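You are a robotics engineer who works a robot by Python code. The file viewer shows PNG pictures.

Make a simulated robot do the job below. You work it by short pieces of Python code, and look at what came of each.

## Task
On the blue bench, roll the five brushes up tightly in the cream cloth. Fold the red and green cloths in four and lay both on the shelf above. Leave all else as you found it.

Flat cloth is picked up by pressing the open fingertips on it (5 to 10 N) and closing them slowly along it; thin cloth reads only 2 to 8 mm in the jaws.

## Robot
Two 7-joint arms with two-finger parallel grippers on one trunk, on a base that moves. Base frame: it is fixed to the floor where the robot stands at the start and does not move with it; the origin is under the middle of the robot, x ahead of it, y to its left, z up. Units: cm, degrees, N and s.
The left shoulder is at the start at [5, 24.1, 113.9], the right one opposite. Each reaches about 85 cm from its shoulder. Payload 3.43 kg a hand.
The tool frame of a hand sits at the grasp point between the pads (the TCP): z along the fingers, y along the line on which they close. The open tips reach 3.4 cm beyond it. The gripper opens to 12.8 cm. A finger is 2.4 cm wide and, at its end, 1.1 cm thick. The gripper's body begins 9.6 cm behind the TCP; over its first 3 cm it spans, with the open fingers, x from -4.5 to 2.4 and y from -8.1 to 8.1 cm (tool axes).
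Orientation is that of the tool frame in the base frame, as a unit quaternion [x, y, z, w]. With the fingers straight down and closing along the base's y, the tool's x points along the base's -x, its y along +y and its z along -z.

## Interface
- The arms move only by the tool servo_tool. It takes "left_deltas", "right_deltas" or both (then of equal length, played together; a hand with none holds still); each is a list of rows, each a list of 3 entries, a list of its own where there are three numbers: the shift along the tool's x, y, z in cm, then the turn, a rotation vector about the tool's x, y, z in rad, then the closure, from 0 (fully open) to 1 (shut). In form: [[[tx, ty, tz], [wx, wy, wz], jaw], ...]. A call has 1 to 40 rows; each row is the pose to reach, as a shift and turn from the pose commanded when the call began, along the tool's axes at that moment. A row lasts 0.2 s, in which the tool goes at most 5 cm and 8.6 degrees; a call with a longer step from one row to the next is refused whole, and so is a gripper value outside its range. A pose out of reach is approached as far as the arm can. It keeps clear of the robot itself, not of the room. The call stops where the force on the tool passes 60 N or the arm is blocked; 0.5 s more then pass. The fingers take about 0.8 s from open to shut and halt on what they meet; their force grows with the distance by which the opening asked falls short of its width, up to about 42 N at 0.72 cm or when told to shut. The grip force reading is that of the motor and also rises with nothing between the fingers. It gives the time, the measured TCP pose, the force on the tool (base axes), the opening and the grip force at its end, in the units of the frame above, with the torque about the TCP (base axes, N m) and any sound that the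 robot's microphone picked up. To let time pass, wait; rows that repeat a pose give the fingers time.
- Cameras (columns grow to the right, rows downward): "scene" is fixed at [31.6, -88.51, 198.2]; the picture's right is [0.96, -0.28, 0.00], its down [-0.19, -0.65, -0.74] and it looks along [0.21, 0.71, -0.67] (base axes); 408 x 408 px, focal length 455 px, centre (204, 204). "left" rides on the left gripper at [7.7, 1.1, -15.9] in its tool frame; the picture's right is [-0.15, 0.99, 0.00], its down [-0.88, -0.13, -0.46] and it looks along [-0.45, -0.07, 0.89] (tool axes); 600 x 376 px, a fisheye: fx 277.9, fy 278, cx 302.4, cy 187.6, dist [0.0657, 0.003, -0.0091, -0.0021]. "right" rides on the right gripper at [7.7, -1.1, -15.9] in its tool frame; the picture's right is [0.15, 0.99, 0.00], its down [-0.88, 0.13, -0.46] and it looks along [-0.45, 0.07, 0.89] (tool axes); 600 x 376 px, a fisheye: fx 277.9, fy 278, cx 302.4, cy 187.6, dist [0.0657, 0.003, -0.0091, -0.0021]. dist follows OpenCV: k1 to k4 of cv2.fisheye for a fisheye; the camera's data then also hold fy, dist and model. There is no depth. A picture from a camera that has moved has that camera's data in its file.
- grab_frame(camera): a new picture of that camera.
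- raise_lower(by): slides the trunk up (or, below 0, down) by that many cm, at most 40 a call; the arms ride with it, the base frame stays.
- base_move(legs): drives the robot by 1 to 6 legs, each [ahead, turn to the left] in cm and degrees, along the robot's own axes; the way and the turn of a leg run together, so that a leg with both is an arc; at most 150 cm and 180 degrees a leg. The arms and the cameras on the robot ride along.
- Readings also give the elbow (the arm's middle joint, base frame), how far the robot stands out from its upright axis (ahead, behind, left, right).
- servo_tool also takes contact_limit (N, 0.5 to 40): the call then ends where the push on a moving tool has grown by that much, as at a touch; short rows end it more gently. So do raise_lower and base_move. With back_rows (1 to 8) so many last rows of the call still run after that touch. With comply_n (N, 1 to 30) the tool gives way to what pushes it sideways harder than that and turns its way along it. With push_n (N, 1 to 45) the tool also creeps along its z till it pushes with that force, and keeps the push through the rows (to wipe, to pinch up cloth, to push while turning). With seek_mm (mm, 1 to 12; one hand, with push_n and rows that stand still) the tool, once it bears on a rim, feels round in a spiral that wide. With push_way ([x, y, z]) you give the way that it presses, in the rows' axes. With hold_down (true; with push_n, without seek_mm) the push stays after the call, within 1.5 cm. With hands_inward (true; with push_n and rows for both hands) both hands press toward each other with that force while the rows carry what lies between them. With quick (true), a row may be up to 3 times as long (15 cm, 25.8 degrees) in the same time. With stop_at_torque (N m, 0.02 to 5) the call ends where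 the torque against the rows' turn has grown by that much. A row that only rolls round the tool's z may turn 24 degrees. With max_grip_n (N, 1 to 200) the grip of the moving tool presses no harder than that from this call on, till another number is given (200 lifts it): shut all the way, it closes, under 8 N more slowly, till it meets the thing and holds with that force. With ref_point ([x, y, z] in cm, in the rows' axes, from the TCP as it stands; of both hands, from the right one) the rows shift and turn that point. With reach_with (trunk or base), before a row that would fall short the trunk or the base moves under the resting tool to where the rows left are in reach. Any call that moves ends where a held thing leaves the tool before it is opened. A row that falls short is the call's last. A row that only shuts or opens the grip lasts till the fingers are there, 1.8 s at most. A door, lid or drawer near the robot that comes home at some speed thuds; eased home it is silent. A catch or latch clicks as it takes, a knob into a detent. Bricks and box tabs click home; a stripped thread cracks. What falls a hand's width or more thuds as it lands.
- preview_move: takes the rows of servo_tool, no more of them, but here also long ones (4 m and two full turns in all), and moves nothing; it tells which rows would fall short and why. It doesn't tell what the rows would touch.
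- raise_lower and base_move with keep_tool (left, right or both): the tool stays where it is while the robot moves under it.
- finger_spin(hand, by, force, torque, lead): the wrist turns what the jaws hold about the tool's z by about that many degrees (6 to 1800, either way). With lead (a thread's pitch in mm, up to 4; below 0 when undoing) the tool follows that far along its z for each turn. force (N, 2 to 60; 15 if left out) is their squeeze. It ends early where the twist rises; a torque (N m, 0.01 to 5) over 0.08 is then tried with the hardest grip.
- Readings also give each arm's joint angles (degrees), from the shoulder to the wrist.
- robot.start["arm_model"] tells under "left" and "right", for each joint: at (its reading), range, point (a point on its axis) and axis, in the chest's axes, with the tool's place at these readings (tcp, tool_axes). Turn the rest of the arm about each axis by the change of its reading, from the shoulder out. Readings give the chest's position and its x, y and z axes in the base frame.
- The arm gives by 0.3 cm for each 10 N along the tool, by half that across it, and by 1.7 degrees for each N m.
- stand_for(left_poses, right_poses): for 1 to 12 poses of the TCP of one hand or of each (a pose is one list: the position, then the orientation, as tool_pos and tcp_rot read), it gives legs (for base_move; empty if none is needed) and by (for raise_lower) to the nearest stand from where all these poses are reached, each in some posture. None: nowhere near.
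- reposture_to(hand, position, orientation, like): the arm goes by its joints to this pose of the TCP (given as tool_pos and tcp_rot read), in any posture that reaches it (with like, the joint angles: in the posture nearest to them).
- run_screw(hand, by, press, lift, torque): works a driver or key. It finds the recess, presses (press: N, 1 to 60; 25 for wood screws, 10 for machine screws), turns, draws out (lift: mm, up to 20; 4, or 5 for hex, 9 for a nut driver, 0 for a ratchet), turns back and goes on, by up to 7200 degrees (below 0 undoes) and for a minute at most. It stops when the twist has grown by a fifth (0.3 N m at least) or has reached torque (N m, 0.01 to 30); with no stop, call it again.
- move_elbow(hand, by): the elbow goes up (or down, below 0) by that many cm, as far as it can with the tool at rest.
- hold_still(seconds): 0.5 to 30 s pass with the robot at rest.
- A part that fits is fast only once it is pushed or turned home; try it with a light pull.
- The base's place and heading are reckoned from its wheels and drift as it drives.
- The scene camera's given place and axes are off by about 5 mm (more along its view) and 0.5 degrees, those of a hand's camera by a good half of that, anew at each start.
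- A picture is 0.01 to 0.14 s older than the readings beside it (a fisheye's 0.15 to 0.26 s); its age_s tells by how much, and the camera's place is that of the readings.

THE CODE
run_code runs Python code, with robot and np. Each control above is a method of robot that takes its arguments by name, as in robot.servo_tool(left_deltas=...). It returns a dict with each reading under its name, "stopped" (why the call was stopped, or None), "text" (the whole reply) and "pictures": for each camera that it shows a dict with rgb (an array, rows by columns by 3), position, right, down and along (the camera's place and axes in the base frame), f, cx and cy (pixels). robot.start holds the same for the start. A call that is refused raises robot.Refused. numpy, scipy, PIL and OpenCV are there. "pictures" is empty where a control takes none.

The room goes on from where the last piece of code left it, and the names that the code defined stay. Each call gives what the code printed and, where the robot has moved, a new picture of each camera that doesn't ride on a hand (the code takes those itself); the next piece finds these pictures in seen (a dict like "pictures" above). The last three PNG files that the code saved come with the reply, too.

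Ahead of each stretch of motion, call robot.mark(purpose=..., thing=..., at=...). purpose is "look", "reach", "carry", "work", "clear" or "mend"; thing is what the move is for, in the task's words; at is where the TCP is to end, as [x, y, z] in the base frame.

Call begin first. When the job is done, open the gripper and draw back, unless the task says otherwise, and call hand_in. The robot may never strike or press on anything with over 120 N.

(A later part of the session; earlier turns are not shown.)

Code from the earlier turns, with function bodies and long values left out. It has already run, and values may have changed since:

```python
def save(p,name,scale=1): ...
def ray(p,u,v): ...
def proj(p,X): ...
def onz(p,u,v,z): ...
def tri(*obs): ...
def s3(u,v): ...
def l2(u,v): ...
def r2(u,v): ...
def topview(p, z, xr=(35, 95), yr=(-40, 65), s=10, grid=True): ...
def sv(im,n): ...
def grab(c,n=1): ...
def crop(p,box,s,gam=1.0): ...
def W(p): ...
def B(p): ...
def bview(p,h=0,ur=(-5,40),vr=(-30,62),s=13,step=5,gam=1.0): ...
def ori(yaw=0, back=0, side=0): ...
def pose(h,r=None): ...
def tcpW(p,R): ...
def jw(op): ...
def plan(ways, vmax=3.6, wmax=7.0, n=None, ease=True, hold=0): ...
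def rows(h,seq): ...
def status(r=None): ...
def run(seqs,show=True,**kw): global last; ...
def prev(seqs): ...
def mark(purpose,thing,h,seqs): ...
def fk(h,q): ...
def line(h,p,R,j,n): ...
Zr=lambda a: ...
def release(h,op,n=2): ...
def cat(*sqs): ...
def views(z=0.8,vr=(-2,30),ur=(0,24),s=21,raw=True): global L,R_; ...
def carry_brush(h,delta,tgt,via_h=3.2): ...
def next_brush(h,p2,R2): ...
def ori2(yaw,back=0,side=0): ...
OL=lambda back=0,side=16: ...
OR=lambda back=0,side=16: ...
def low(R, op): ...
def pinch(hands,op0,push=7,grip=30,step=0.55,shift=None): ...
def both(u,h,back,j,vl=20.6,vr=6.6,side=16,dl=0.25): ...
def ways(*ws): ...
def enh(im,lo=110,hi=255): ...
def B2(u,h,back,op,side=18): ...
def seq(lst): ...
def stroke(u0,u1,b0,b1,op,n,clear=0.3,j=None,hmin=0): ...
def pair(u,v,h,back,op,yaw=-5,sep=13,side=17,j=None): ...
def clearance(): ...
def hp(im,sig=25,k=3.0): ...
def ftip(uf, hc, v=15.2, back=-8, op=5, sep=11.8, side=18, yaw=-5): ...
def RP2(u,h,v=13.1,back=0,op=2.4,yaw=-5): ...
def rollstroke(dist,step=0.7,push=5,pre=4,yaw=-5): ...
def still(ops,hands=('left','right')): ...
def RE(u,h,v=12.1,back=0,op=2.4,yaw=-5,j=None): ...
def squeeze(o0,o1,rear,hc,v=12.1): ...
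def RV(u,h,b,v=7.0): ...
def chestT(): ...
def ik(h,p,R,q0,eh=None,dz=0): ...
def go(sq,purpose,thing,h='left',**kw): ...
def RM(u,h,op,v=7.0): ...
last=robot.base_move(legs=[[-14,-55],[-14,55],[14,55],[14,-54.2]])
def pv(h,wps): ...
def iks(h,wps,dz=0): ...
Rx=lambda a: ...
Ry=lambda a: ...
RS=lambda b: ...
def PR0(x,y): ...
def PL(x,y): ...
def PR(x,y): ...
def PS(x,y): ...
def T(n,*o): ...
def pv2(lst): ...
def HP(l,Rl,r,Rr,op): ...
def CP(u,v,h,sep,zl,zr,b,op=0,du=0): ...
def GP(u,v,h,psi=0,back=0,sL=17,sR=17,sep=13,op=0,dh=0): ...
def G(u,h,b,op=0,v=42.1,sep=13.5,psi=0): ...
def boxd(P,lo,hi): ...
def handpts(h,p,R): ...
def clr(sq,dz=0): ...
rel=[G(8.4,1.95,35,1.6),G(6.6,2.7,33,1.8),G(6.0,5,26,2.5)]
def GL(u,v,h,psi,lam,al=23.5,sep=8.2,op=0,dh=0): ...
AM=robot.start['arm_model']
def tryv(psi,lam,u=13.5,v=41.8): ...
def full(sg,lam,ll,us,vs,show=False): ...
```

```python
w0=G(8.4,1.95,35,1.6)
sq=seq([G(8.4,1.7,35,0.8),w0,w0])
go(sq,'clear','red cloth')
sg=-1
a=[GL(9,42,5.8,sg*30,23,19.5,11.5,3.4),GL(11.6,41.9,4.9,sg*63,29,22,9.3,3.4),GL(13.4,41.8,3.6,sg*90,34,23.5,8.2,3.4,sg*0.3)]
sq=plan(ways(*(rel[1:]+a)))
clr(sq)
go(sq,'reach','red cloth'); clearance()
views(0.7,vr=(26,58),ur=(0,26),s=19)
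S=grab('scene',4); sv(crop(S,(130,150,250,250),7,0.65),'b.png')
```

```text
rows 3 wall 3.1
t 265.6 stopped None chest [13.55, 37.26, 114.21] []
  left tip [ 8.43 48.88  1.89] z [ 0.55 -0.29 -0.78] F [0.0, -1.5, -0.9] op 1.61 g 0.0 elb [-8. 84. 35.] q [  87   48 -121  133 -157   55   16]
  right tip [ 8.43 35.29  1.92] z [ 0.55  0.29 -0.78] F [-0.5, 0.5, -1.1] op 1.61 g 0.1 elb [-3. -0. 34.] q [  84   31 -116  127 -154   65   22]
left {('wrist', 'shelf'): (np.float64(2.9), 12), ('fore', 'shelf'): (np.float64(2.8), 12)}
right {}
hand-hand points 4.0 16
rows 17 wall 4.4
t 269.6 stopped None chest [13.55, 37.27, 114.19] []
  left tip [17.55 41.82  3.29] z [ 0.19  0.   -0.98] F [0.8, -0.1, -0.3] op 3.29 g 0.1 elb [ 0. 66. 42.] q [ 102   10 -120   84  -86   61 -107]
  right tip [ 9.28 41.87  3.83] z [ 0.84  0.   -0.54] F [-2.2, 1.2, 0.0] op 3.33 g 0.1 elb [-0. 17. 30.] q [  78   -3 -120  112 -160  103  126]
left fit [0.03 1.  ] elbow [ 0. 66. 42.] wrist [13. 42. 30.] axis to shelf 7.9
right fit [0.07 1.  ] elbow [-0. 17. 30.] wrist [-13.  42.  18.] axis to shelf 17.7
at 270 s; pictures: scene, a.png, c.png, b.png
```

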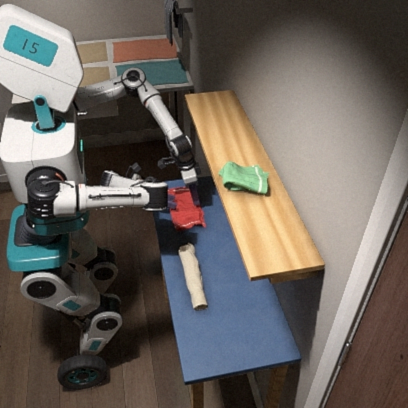

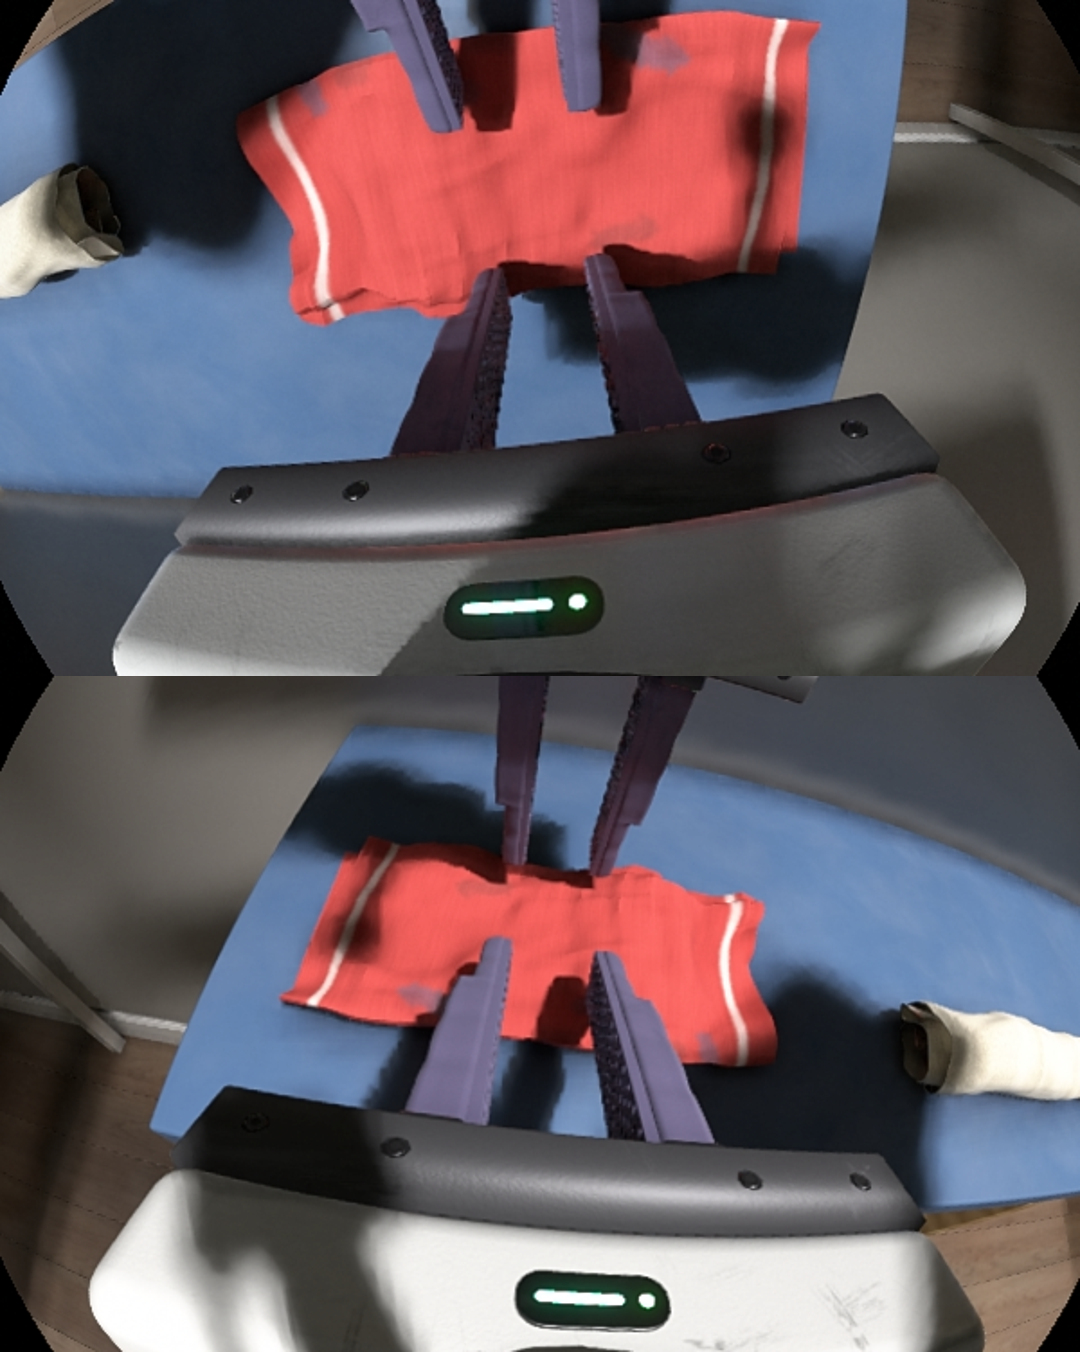

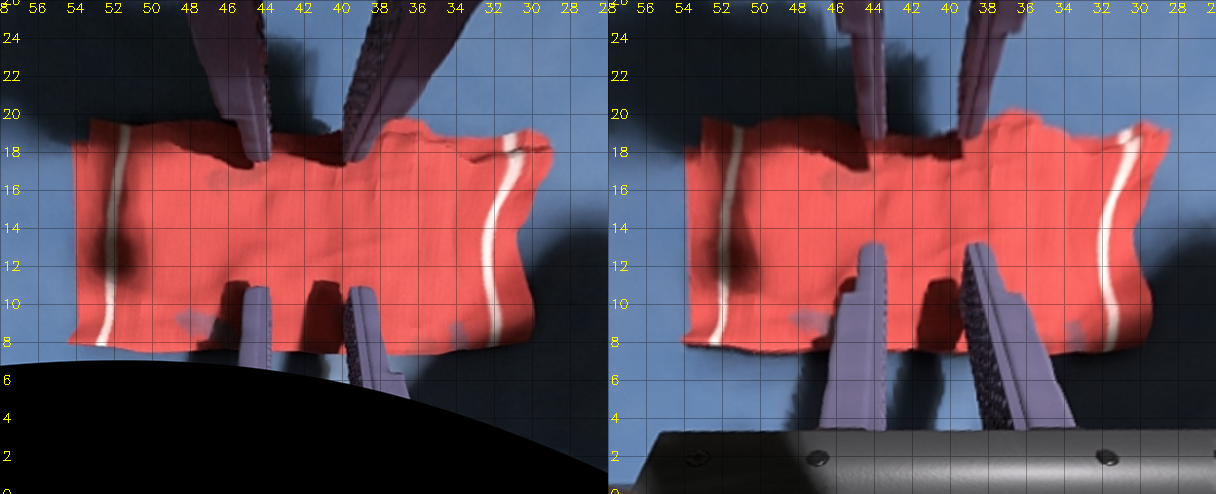

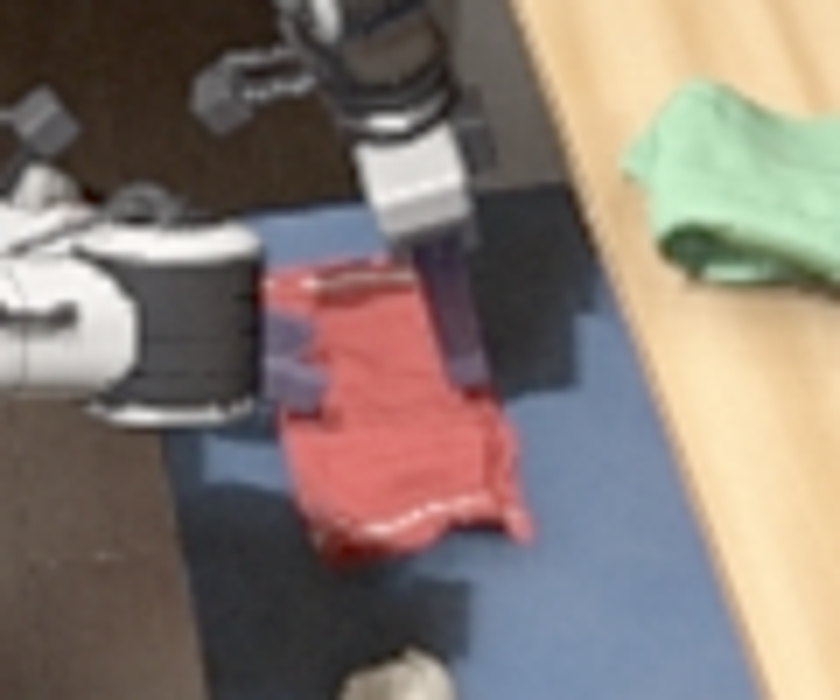

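```python
def pinch2(op0,push=7,grip=30,step=0.55):
    sq={}; ws=[]
    for h in ('left','right'):
        p,R=pose(h); ops=list(np.arange(op0-step,0.9,-step))+[0,0]
        sq[h]=[(p,R,jw(op0))]*3+[(p,R,jw(o)) for o in ops]; ws.append(R.inv().apply([0,0,-1]))
    w=np.sum(ws,0); w/=np.linalg.norm(w); print('way',w,ws)
    return run(sq,push_n=push,push_way=[round(float(x),3) for x in w],max_grip_n=grip)
P=GL(13.2,41.95,1.0,-90,34,23.5,8.1,3.5,-0.42)
print({h:(P[h][0],round(low(P[h][1],3.5),2)) for h in P})
sq=plan(ways(P),vmax=1.6)
r=go(sq,'reach','red cloth')
if r and not r['stopped']:
    robot.mark(purpose='work',thing='red cloth',at=[round(float(x),1) for x in tcpW(*pose('left'))])
    pinch2(3.5,push=7)
views(0.7,vr=(26,58),ur=(0,26),s=19)
```

```text
{'left': (array([17.25, 41.95,  0.58]), np.float64(0.22)), 'right': (array([ 9.15, 41.95,  1.42]), np.float64(1.01))}
rows 4 wall 4.3
t 271.6 stopped None chest [13.55, 37.26, 114.15] []
  left tip [17.19 41.97  0.57] z [ 0.18  0.   -0.98] F [1.0, -0.7, 1.4] op 3.5 g 0.1 elb [ 0. 66. 41.] q [  99   10 -122   84  -88   58 -107]
  right tip [ 9.18 41.88  1.47] z [ 0.84 -0.   -0.54] F [-1.9, 1.0, -0.5] op 3.5 g 0.0 elb [-0. 20. 31.] q [  81   -8 -126  109 -156   99  134]
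way [-0.4  -0.01  0.92] [array([ 0.18, -0.01,  0.98]), array([-0.84, -0.  ,  0.54])]
rows 9 wall 18.4
t 276.2 stopped None chest [13.46, 37.27, 114.16] []
  left tip [17.48 41.82  0.48] z [ 0.18 -0.   -0.98] F [-0.5, -0.2, 7.7] op 0.24 g 26.0 elb [ 1. 66. 41.] q [  99    9 -121   82  -88   58 -107]
  right tip [ 9.71 41.93  1.25] z [ 0.85  0.   -0.53] F [-0.5, 2.3, 7.3] op 0.21 g 25.7 elb [-0. 20. 31.] q [  81   -8 -127  108 -157   99  134]
at 276 s; pictures: scene, a.png, c.png
```

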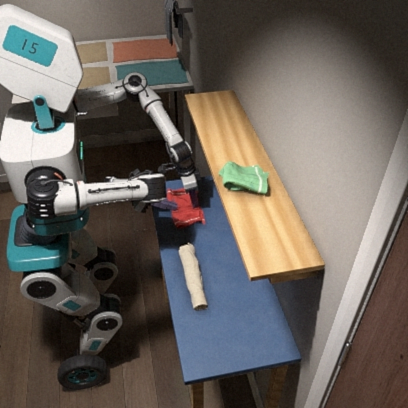

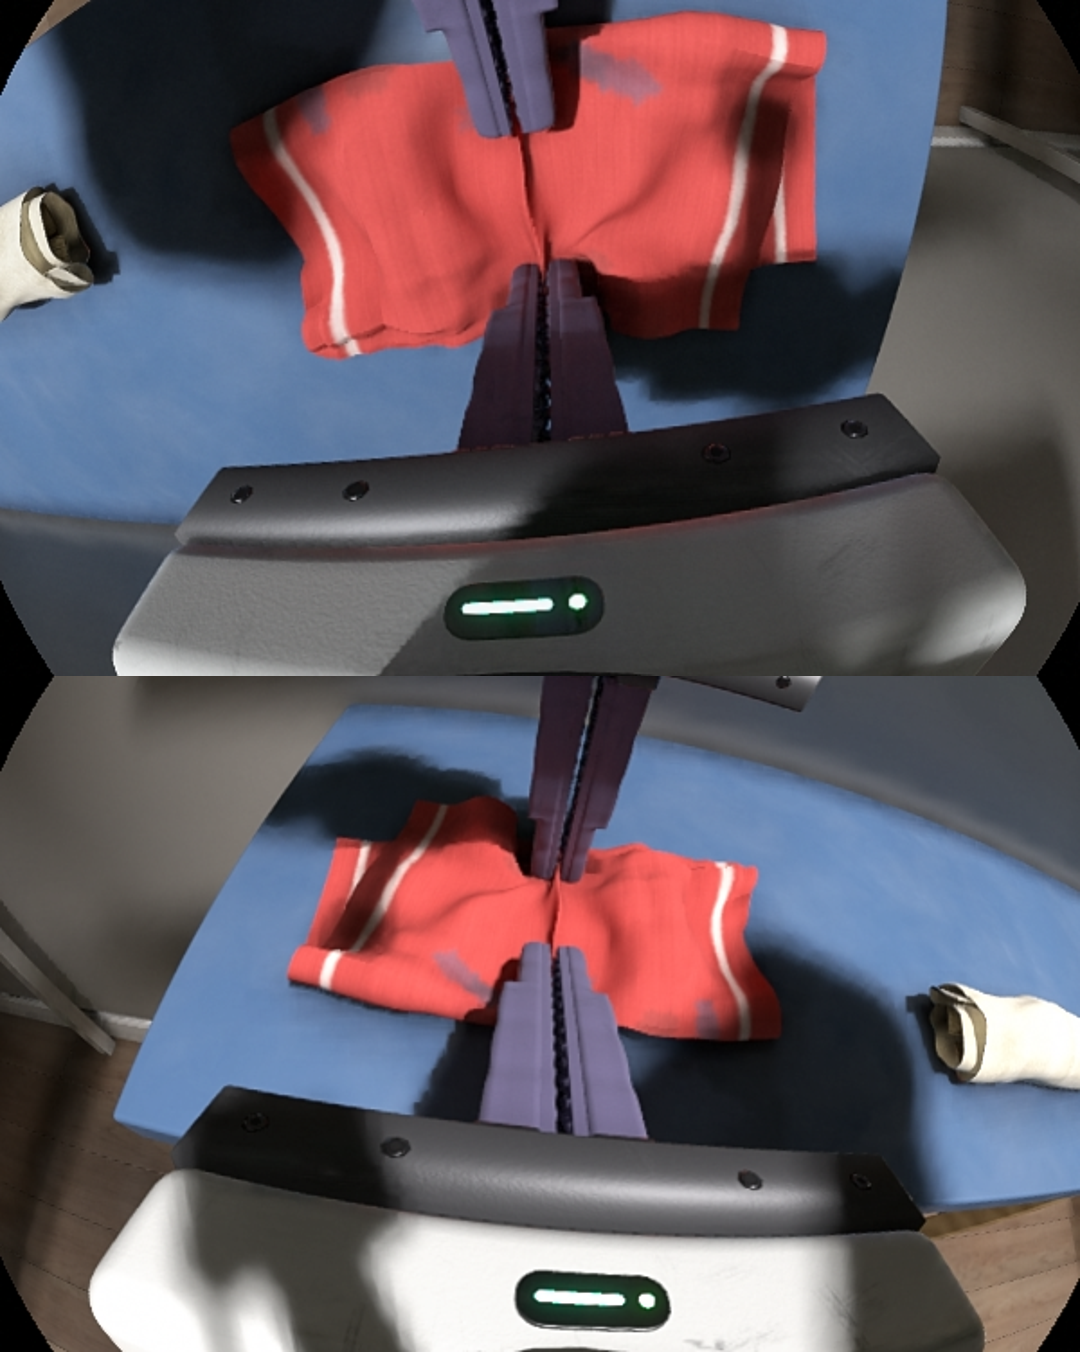

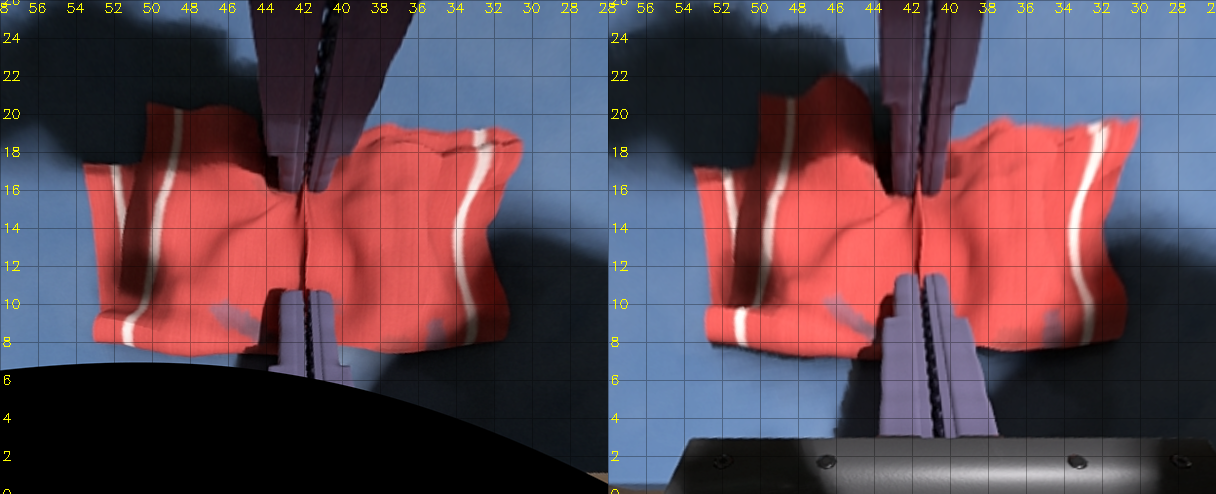

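```python
L=grab('left',6); R_=grab('right',6); S=grab('scene',6)
sv(crop(L,(120,0,470,220),3.5,1.0),'a.png'); sv(crop(R_,(150,50,450,220),4.2,1.0),'b.png'); sv(crop(S,(155,175,220,240),14,0.7),'c.png')
```

```text
at 276 s; pictures: a.png, b.png, c.png
```

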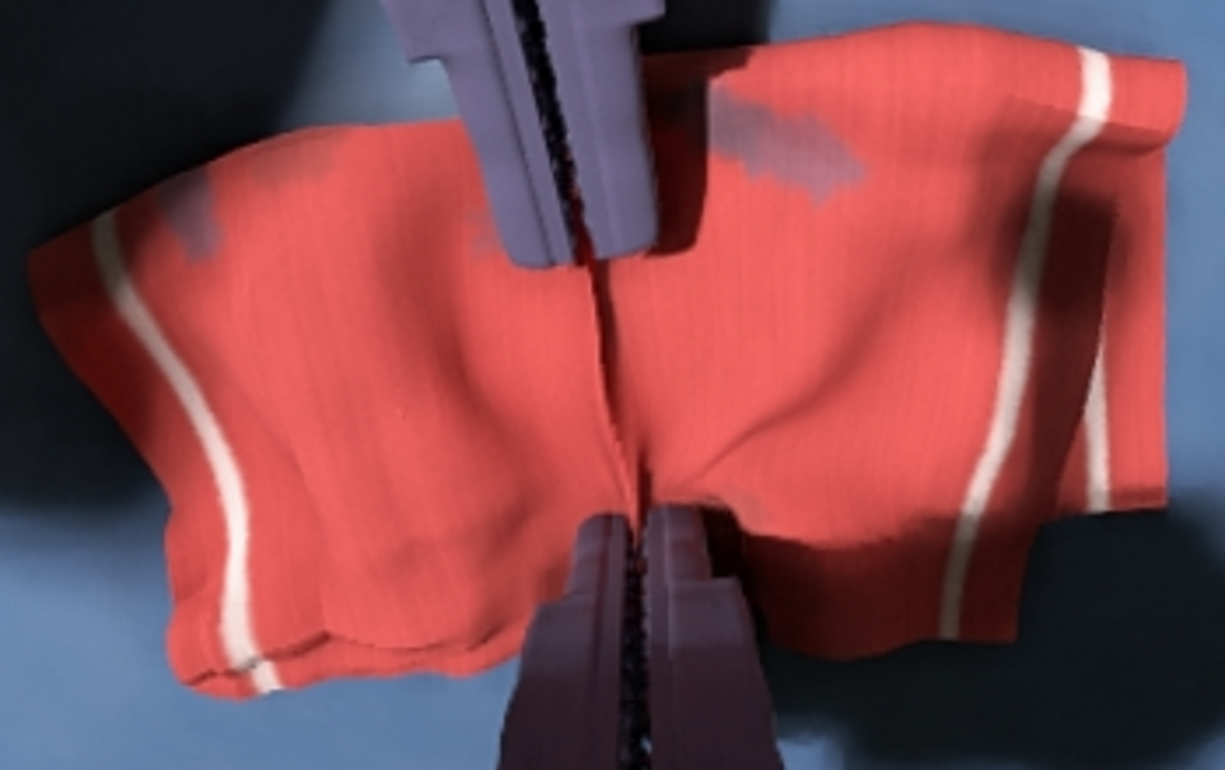

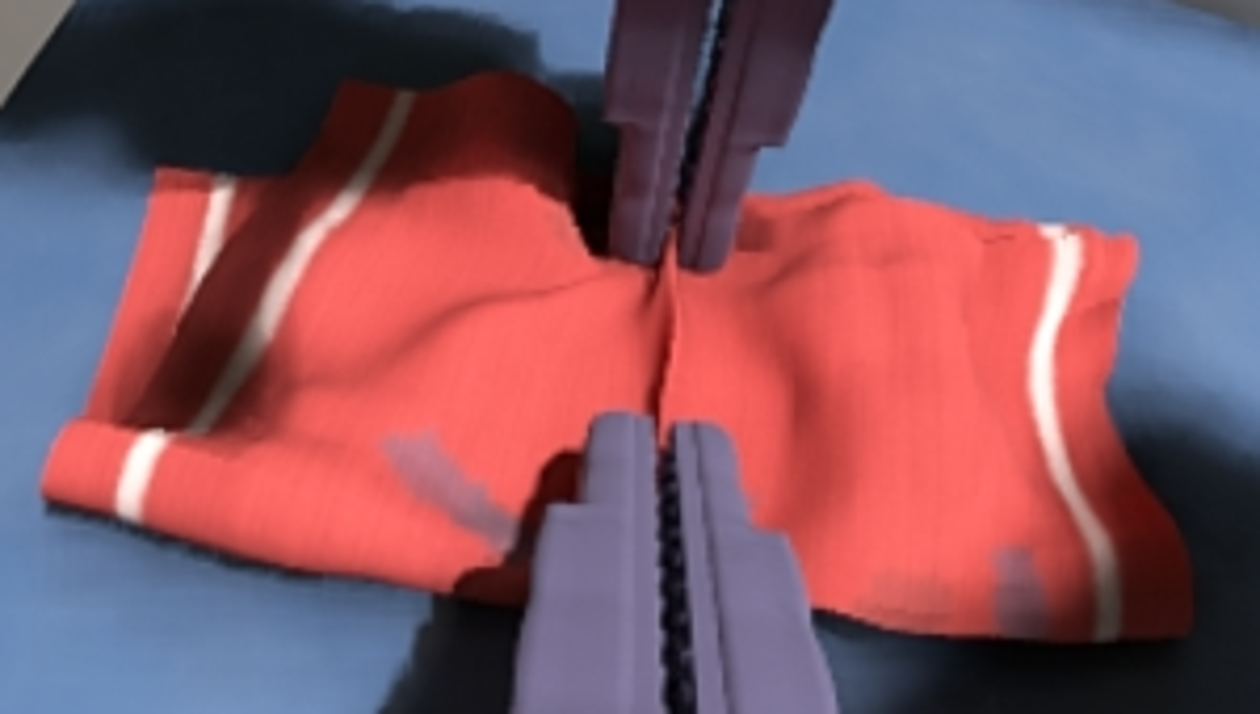

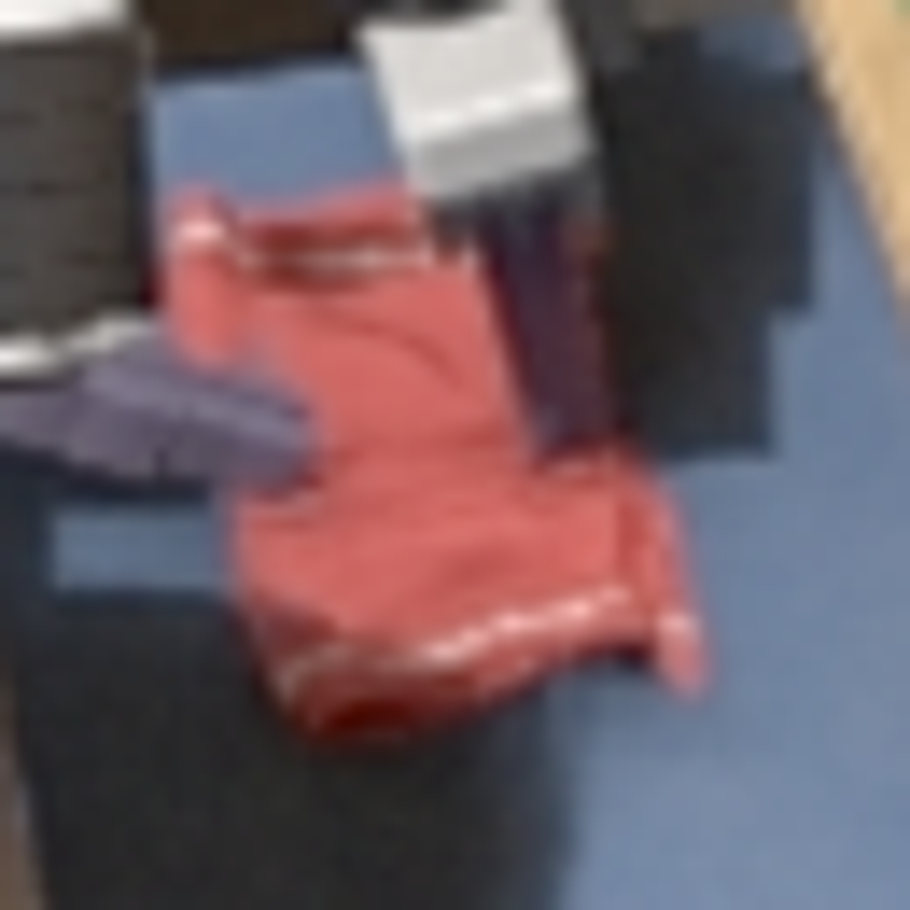

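```python
sq=plan(ways(GL(12.9,41.85,6.0,-90,38,23.5,7.9,0,-0.1)),vmax=2.2,wmax=5)
clr(sq)
go(sq,'work','red cloth')
L=grab('left',5); R_=grab('right',5); S=grab('scene',6)
sv(crop(L,(120,0,470,260),3.3,0.9),'a.png'); sv(crop(R_,(150,50,450,260),4.0,0.9),'b.png'); sv(crop(S,(150,165,220,240),13,0.7),'c.png')
```

```text
left {('wrist', 'shelf'): (np.float64(3.4), 4), ('fore', 'shelf'): (np.float64(3.4), 4)}
right {}
hand-hand points 3.7 4
rows 5 wall 6.1
t 277.6 stopped None chest [13.55, 37.27, 114.23] []
  left tip [16.88 41.89  5.48] z [ 0.25  0.   -0.97] F [-3.1, 0.6, -4.2] op 0.24 g 25.3 elb [-0. 67. 44.] q [ 106   12 -120   91  -90   60 -101]
  right tip [ 8.93 41.81  5.74] z [ 0.87 -0.   -0.49] F [0.7, 1.3, -0.4] op 0.21 g 25.5 elb [ 0. 21. 35.] q [  87   -9 -125  114 -152  103  136]
at 278 s; pictures: scene, a.png, b.png, c.png
```

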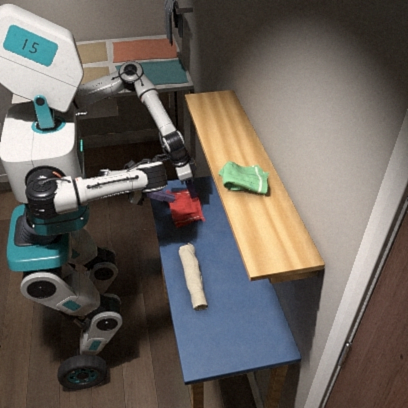

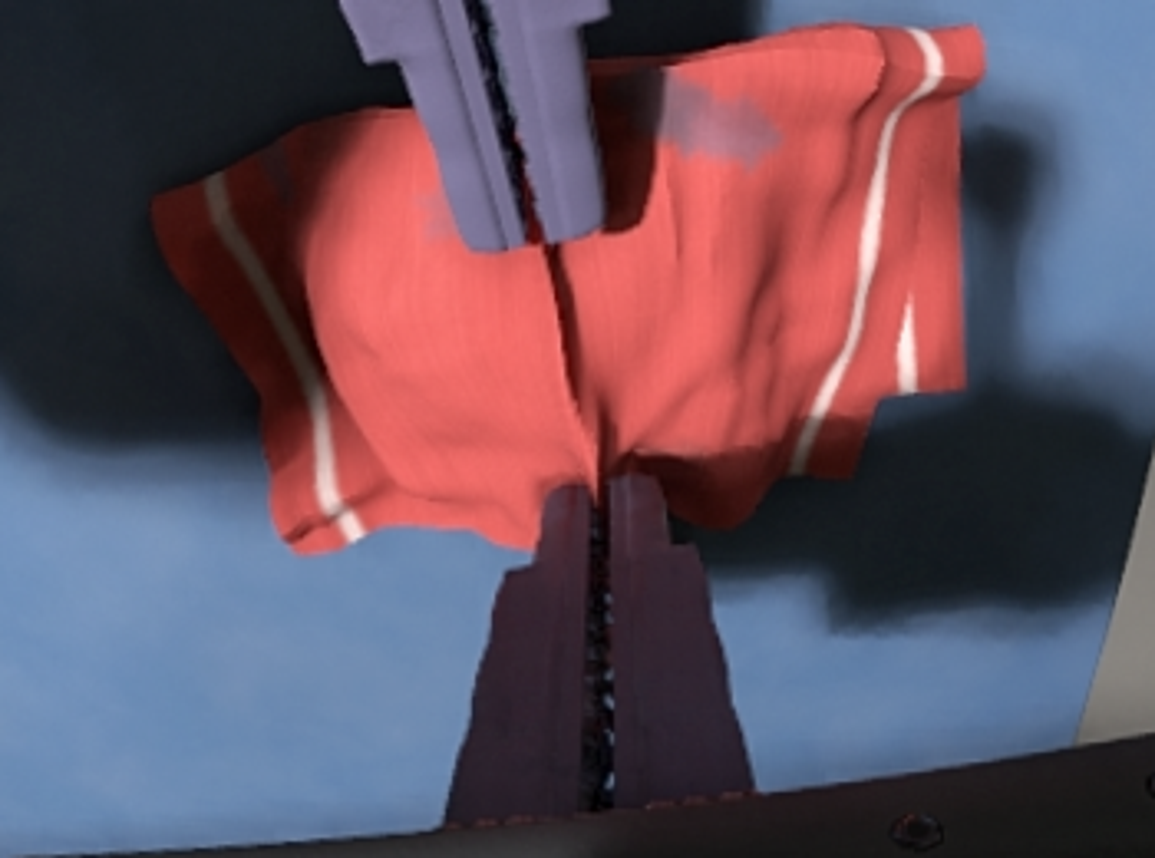

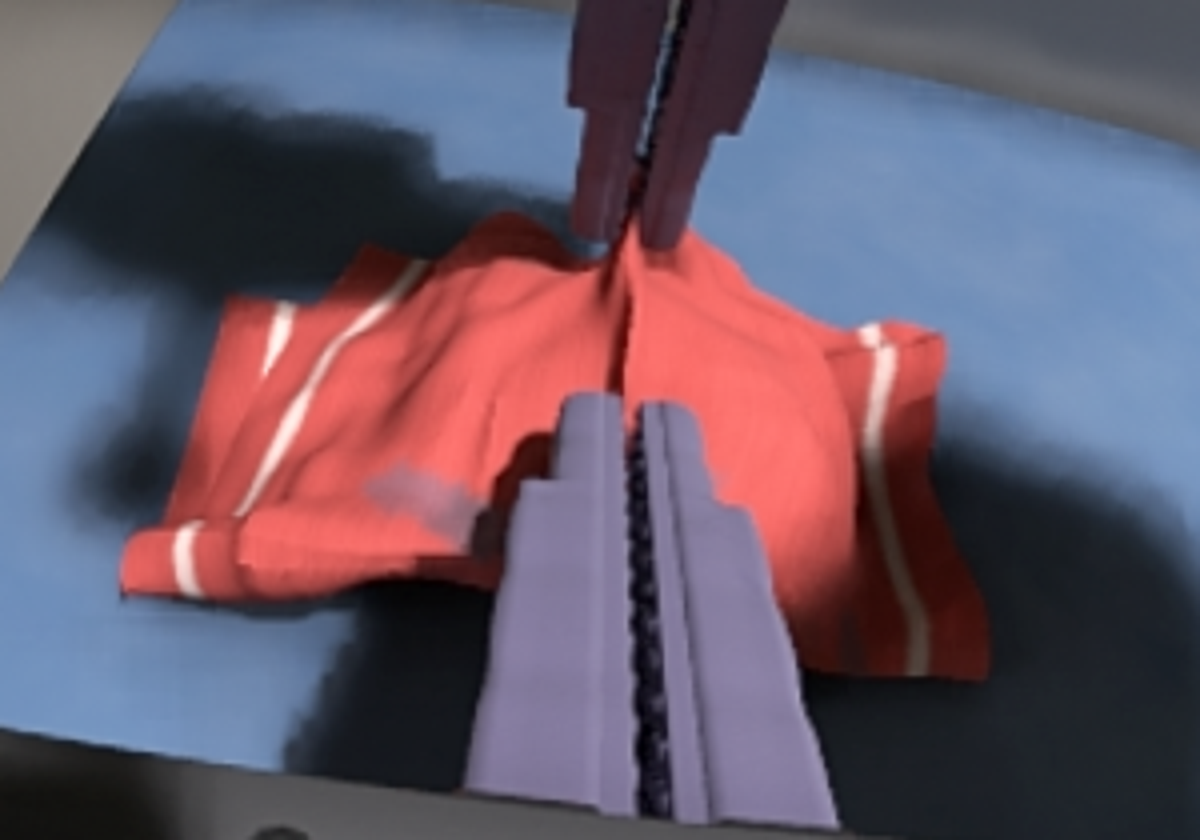

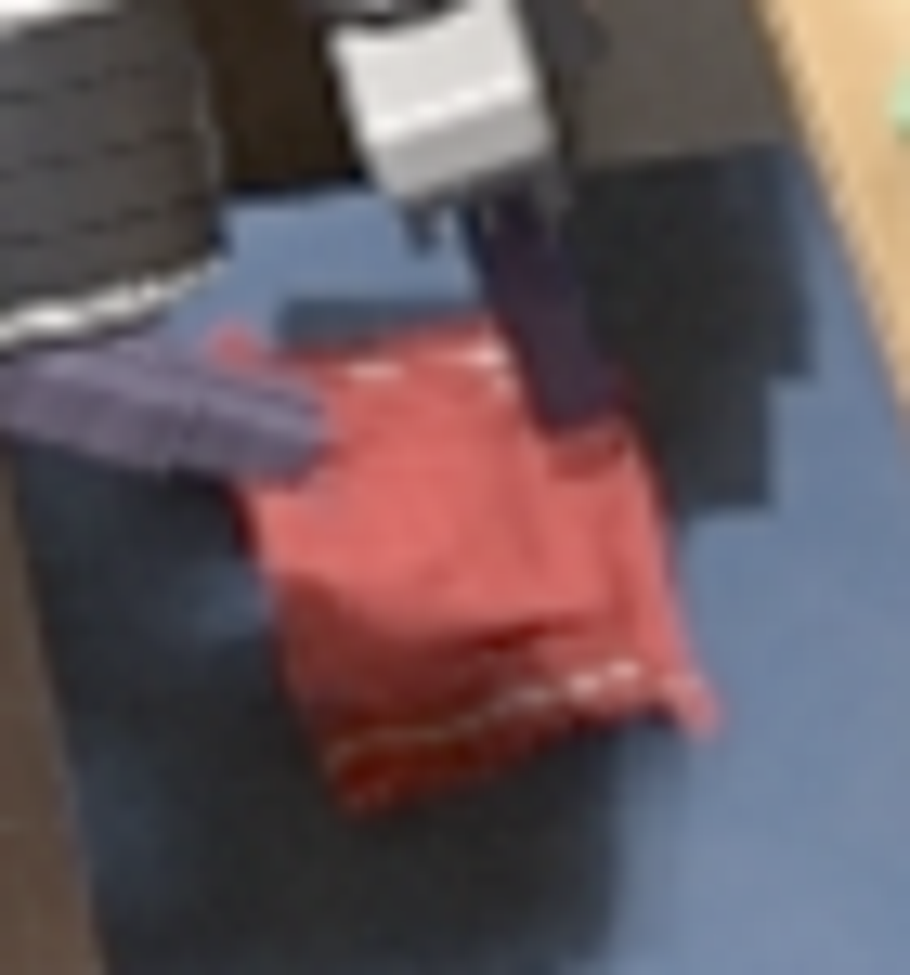

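```python
sv(np.hstack([bview(L,0.5,vr=(26,58),ur=(0,26),s=19,step=2),bview(R_,0.5,vr=(26,58),ur=(0,26),s=19,step=2)]),'c.png')
def PL(x,y): return (L,120+x/3.3-0.5,y/3.3-0.5)
def PR(x,y): return (R_,150+x/4-0.5,50+y/4-0.5)
T('low far-left',PL(965,388),PR(228,297)); T('top far-left',PL(855,478),PR(365,245)); T('near-left',PL(978,28),PR(122,592)); T('near-right',PL(153,200),PR(988,680)); T('far-right',PL(298,553),PR(942,335))
T('billow',PL(735,528),PR(510,212))
```

```text
low far-left [17.4 52.4 -0. ] [0.06, 0.06]
top far-left [19.7 49.   0.4] [0.11, 0.11]
near-left [ 7.5 52.1  0.4] [0.09, 0.09]
near-right [ 8.5 31.8 -0.2] [0.22, 0.22]
far-right [19.5 32.2  0.4] [0.26, 0.26]
billow [19.1 45.   2.7] [0.23, 0.23]
at 278 s; pictures: c.png
```

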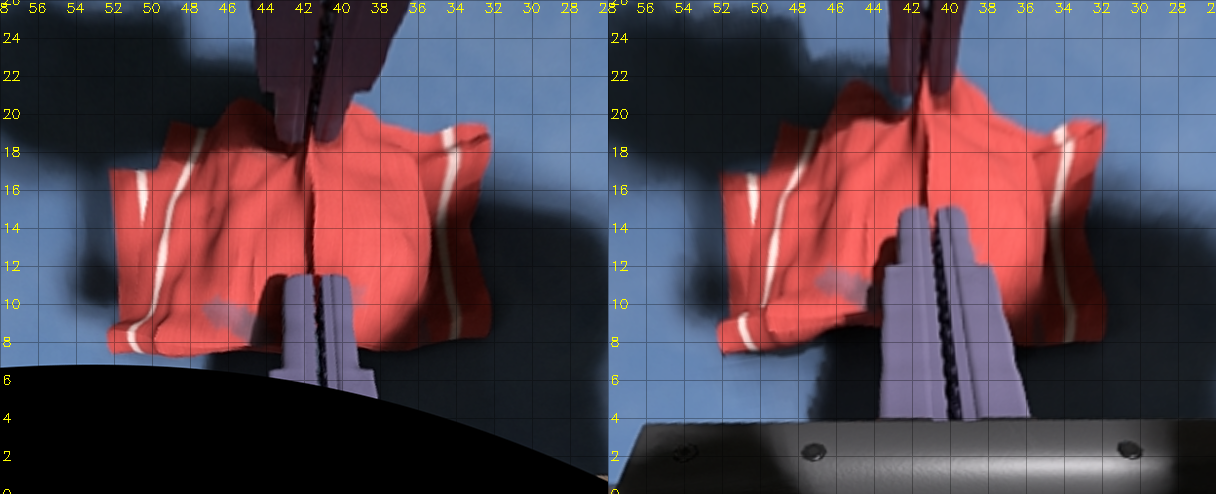

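```python
SP=7.9
n=[GL(12,41,12,-80,41,sep=SP),GL(10.8,39,16.3,-50,38,sep=SP),GL(9.3,38,23,-20,34,sep=SP),GL(8,41,33,0,30,sep=SP)]
sq=plan(ways(*n),vmax=3.2,wmax=7); print(len(sq['left']))
clr(sq)
go(sq,'carry','red cloth')
L=grab('left',4); R_=grab('right',4); S=grab('scene',6)
sv(np.vstack([crop(L,(120,0,480,260),3,0.9),crop(R_,(120,0,480,260),3,0.9)]),'a.png'); sv(crop(S,(135,110,215,200),11,0.7),'c.png')
```

```text
17
left {('body', 'shelf'): (np.float64(2.0), 8), ('wrist', 'shelf'): (np.float64(2.8), 1), ('fore', 'shelf'): (np.float64(2.8), 1)}
right {}
hand-hand points 3.4 0
NOT RUN: right hand would fall short: row 9, 10, 11, 12 (row 9: joint 4 at its end (1 is at the shoulder); short by 1.2 cm and 5.0 degrees; another posture of the arm reaches the last pose; with reach_with the robot looks for a place from which the rows are in reach)
at 278 s; pictures: scene, a.png, c.png
```

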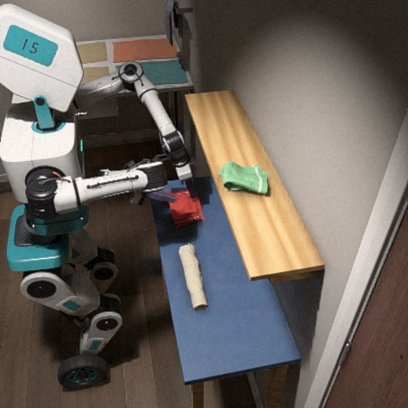

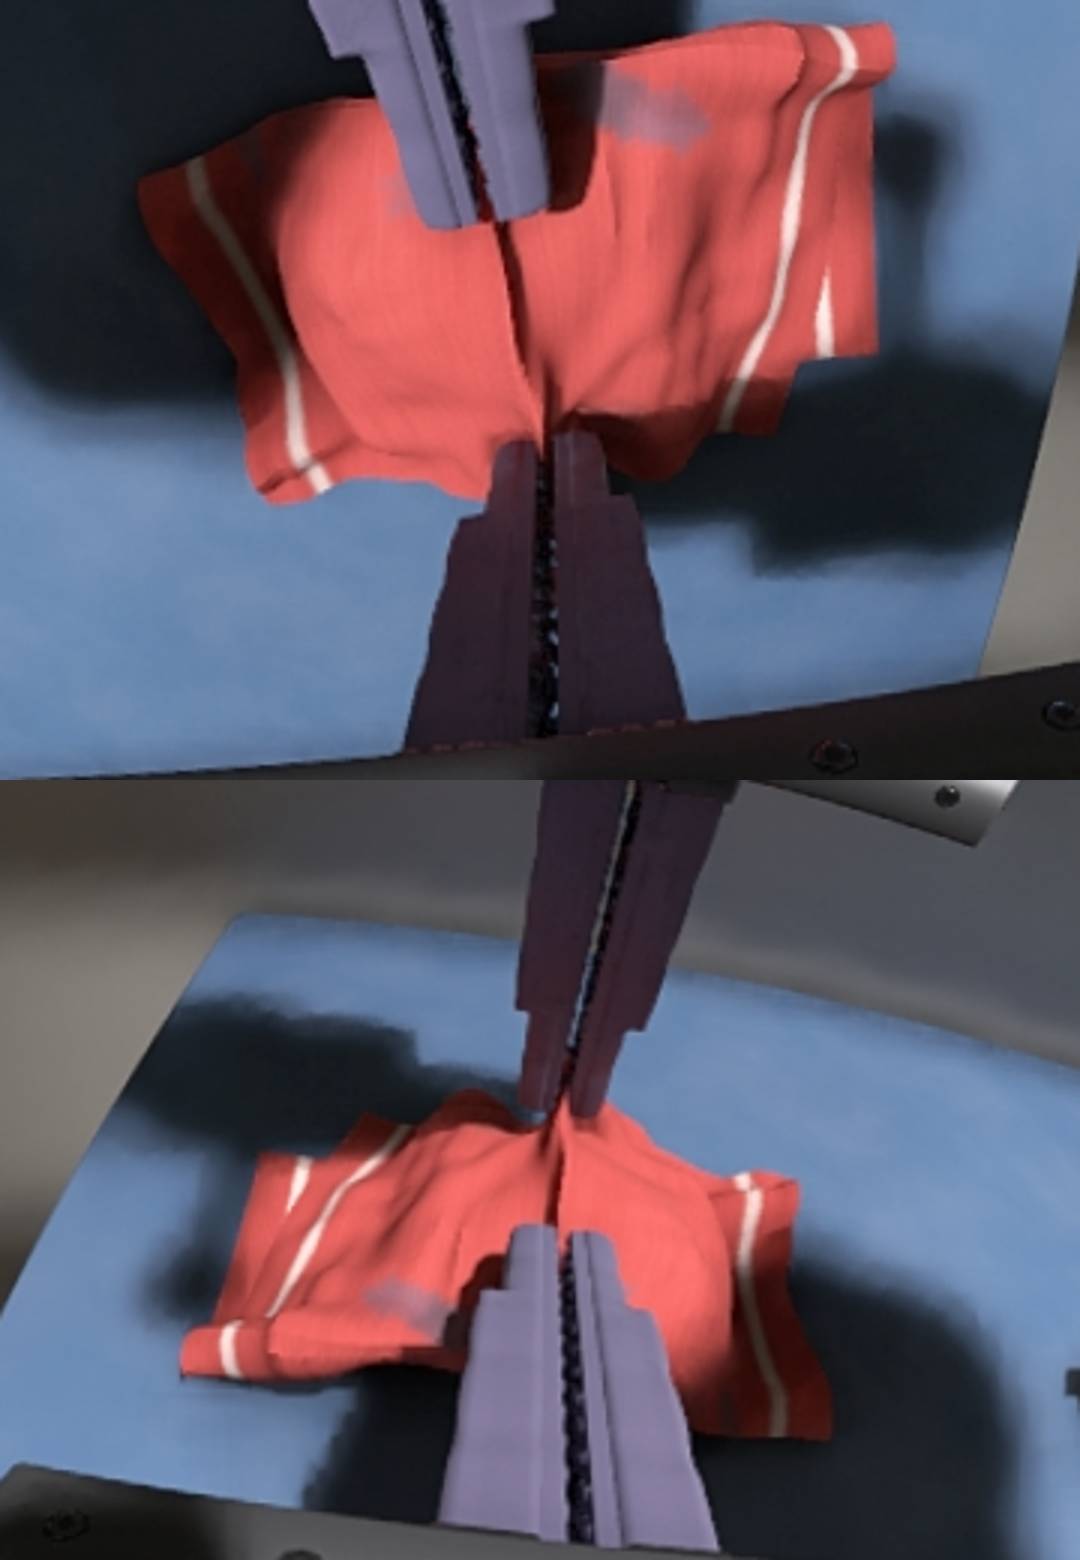

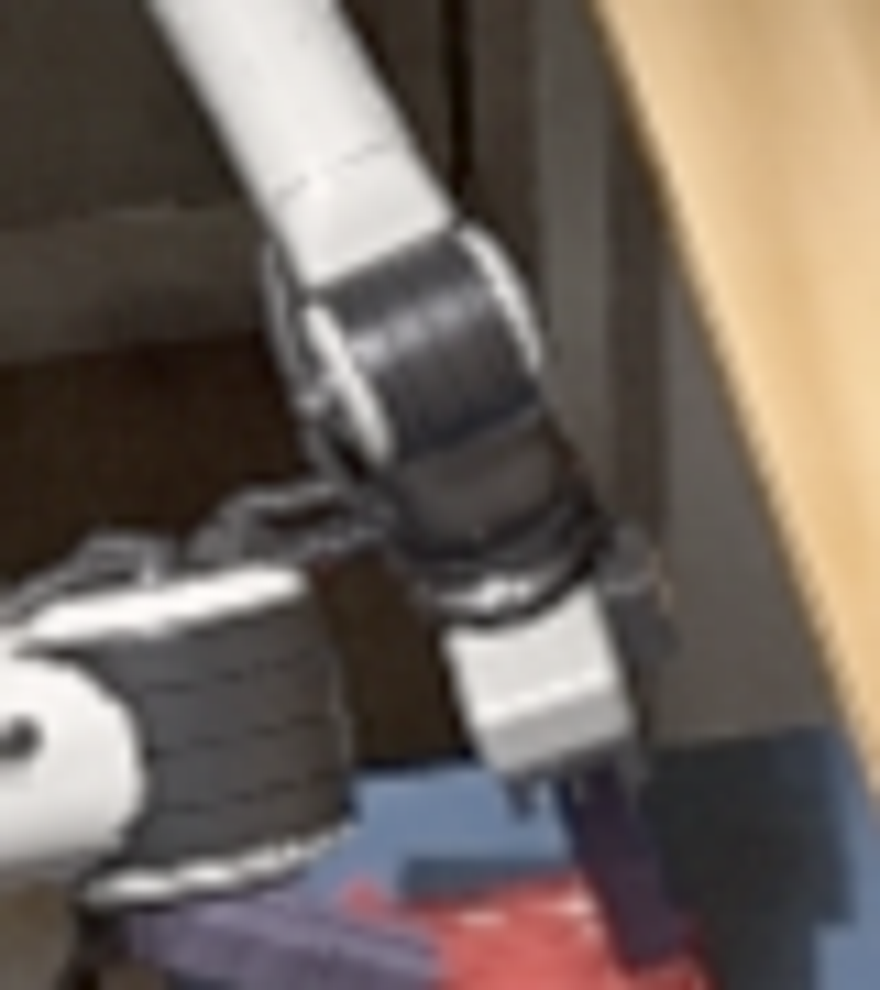

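```python
n=[GL(12,42.3,12,-80,41,sep=SP),GL(10.8,43.5,16.3,-50,38,sep=SP),GL(9.3,43.5,23,-20,33,sep=SP),GL(8,42,33,0,29,sep=SP)]
sq=plan(ways(*n),vmax=3.2,wmax=7); print(len(sq['left']))
clr(sq)
r=go(sq,'carry','red cloth')
if r:
    L=grab('left',4); R_=grab('right',4); S=grab('scene',6)
    sv(np.vstack([crop(L,(120,0,480,260),3,0.9),crop(R_,(120,0,480,260),3,0.9)]),'a.png'); sv(crop(S,(135,110,215,200),11,0.7),'c.png')
```

```text
17
left {('body', 'shelf'): (np.float64(1.9), 9), ('wrist', 'shelf'): (np.float64(2.8), 1), ('fore', 'shelf'): (np.float64(2.8), 1)}
right {}
hand-hand points 3.4 0
rows 17 wall 17.3
t 281.6 stopped None chest [13.55, 37.27, 114.15] []
  left tip [ 8.09 45.78 32.97] z [ 0.44 -0.41 -0.8 ] F [0.2, -9.4, -2.7] op 0.24 g 25.3 elb [-15.  85.  52.] q [ 136   49 -104  124  -73   60  -20]
  right tip [ 7.8  38.45 33.24] z [ 0.45  0.42 -0.79] F [-1.4, 9.7, -0.3] op 0.21 g 26.4 elb [-14.  -1.  59.] q [ 146   32 -114  120  -69   47  -12]
at 282 s; pictures: scene, a.png, c.png
```

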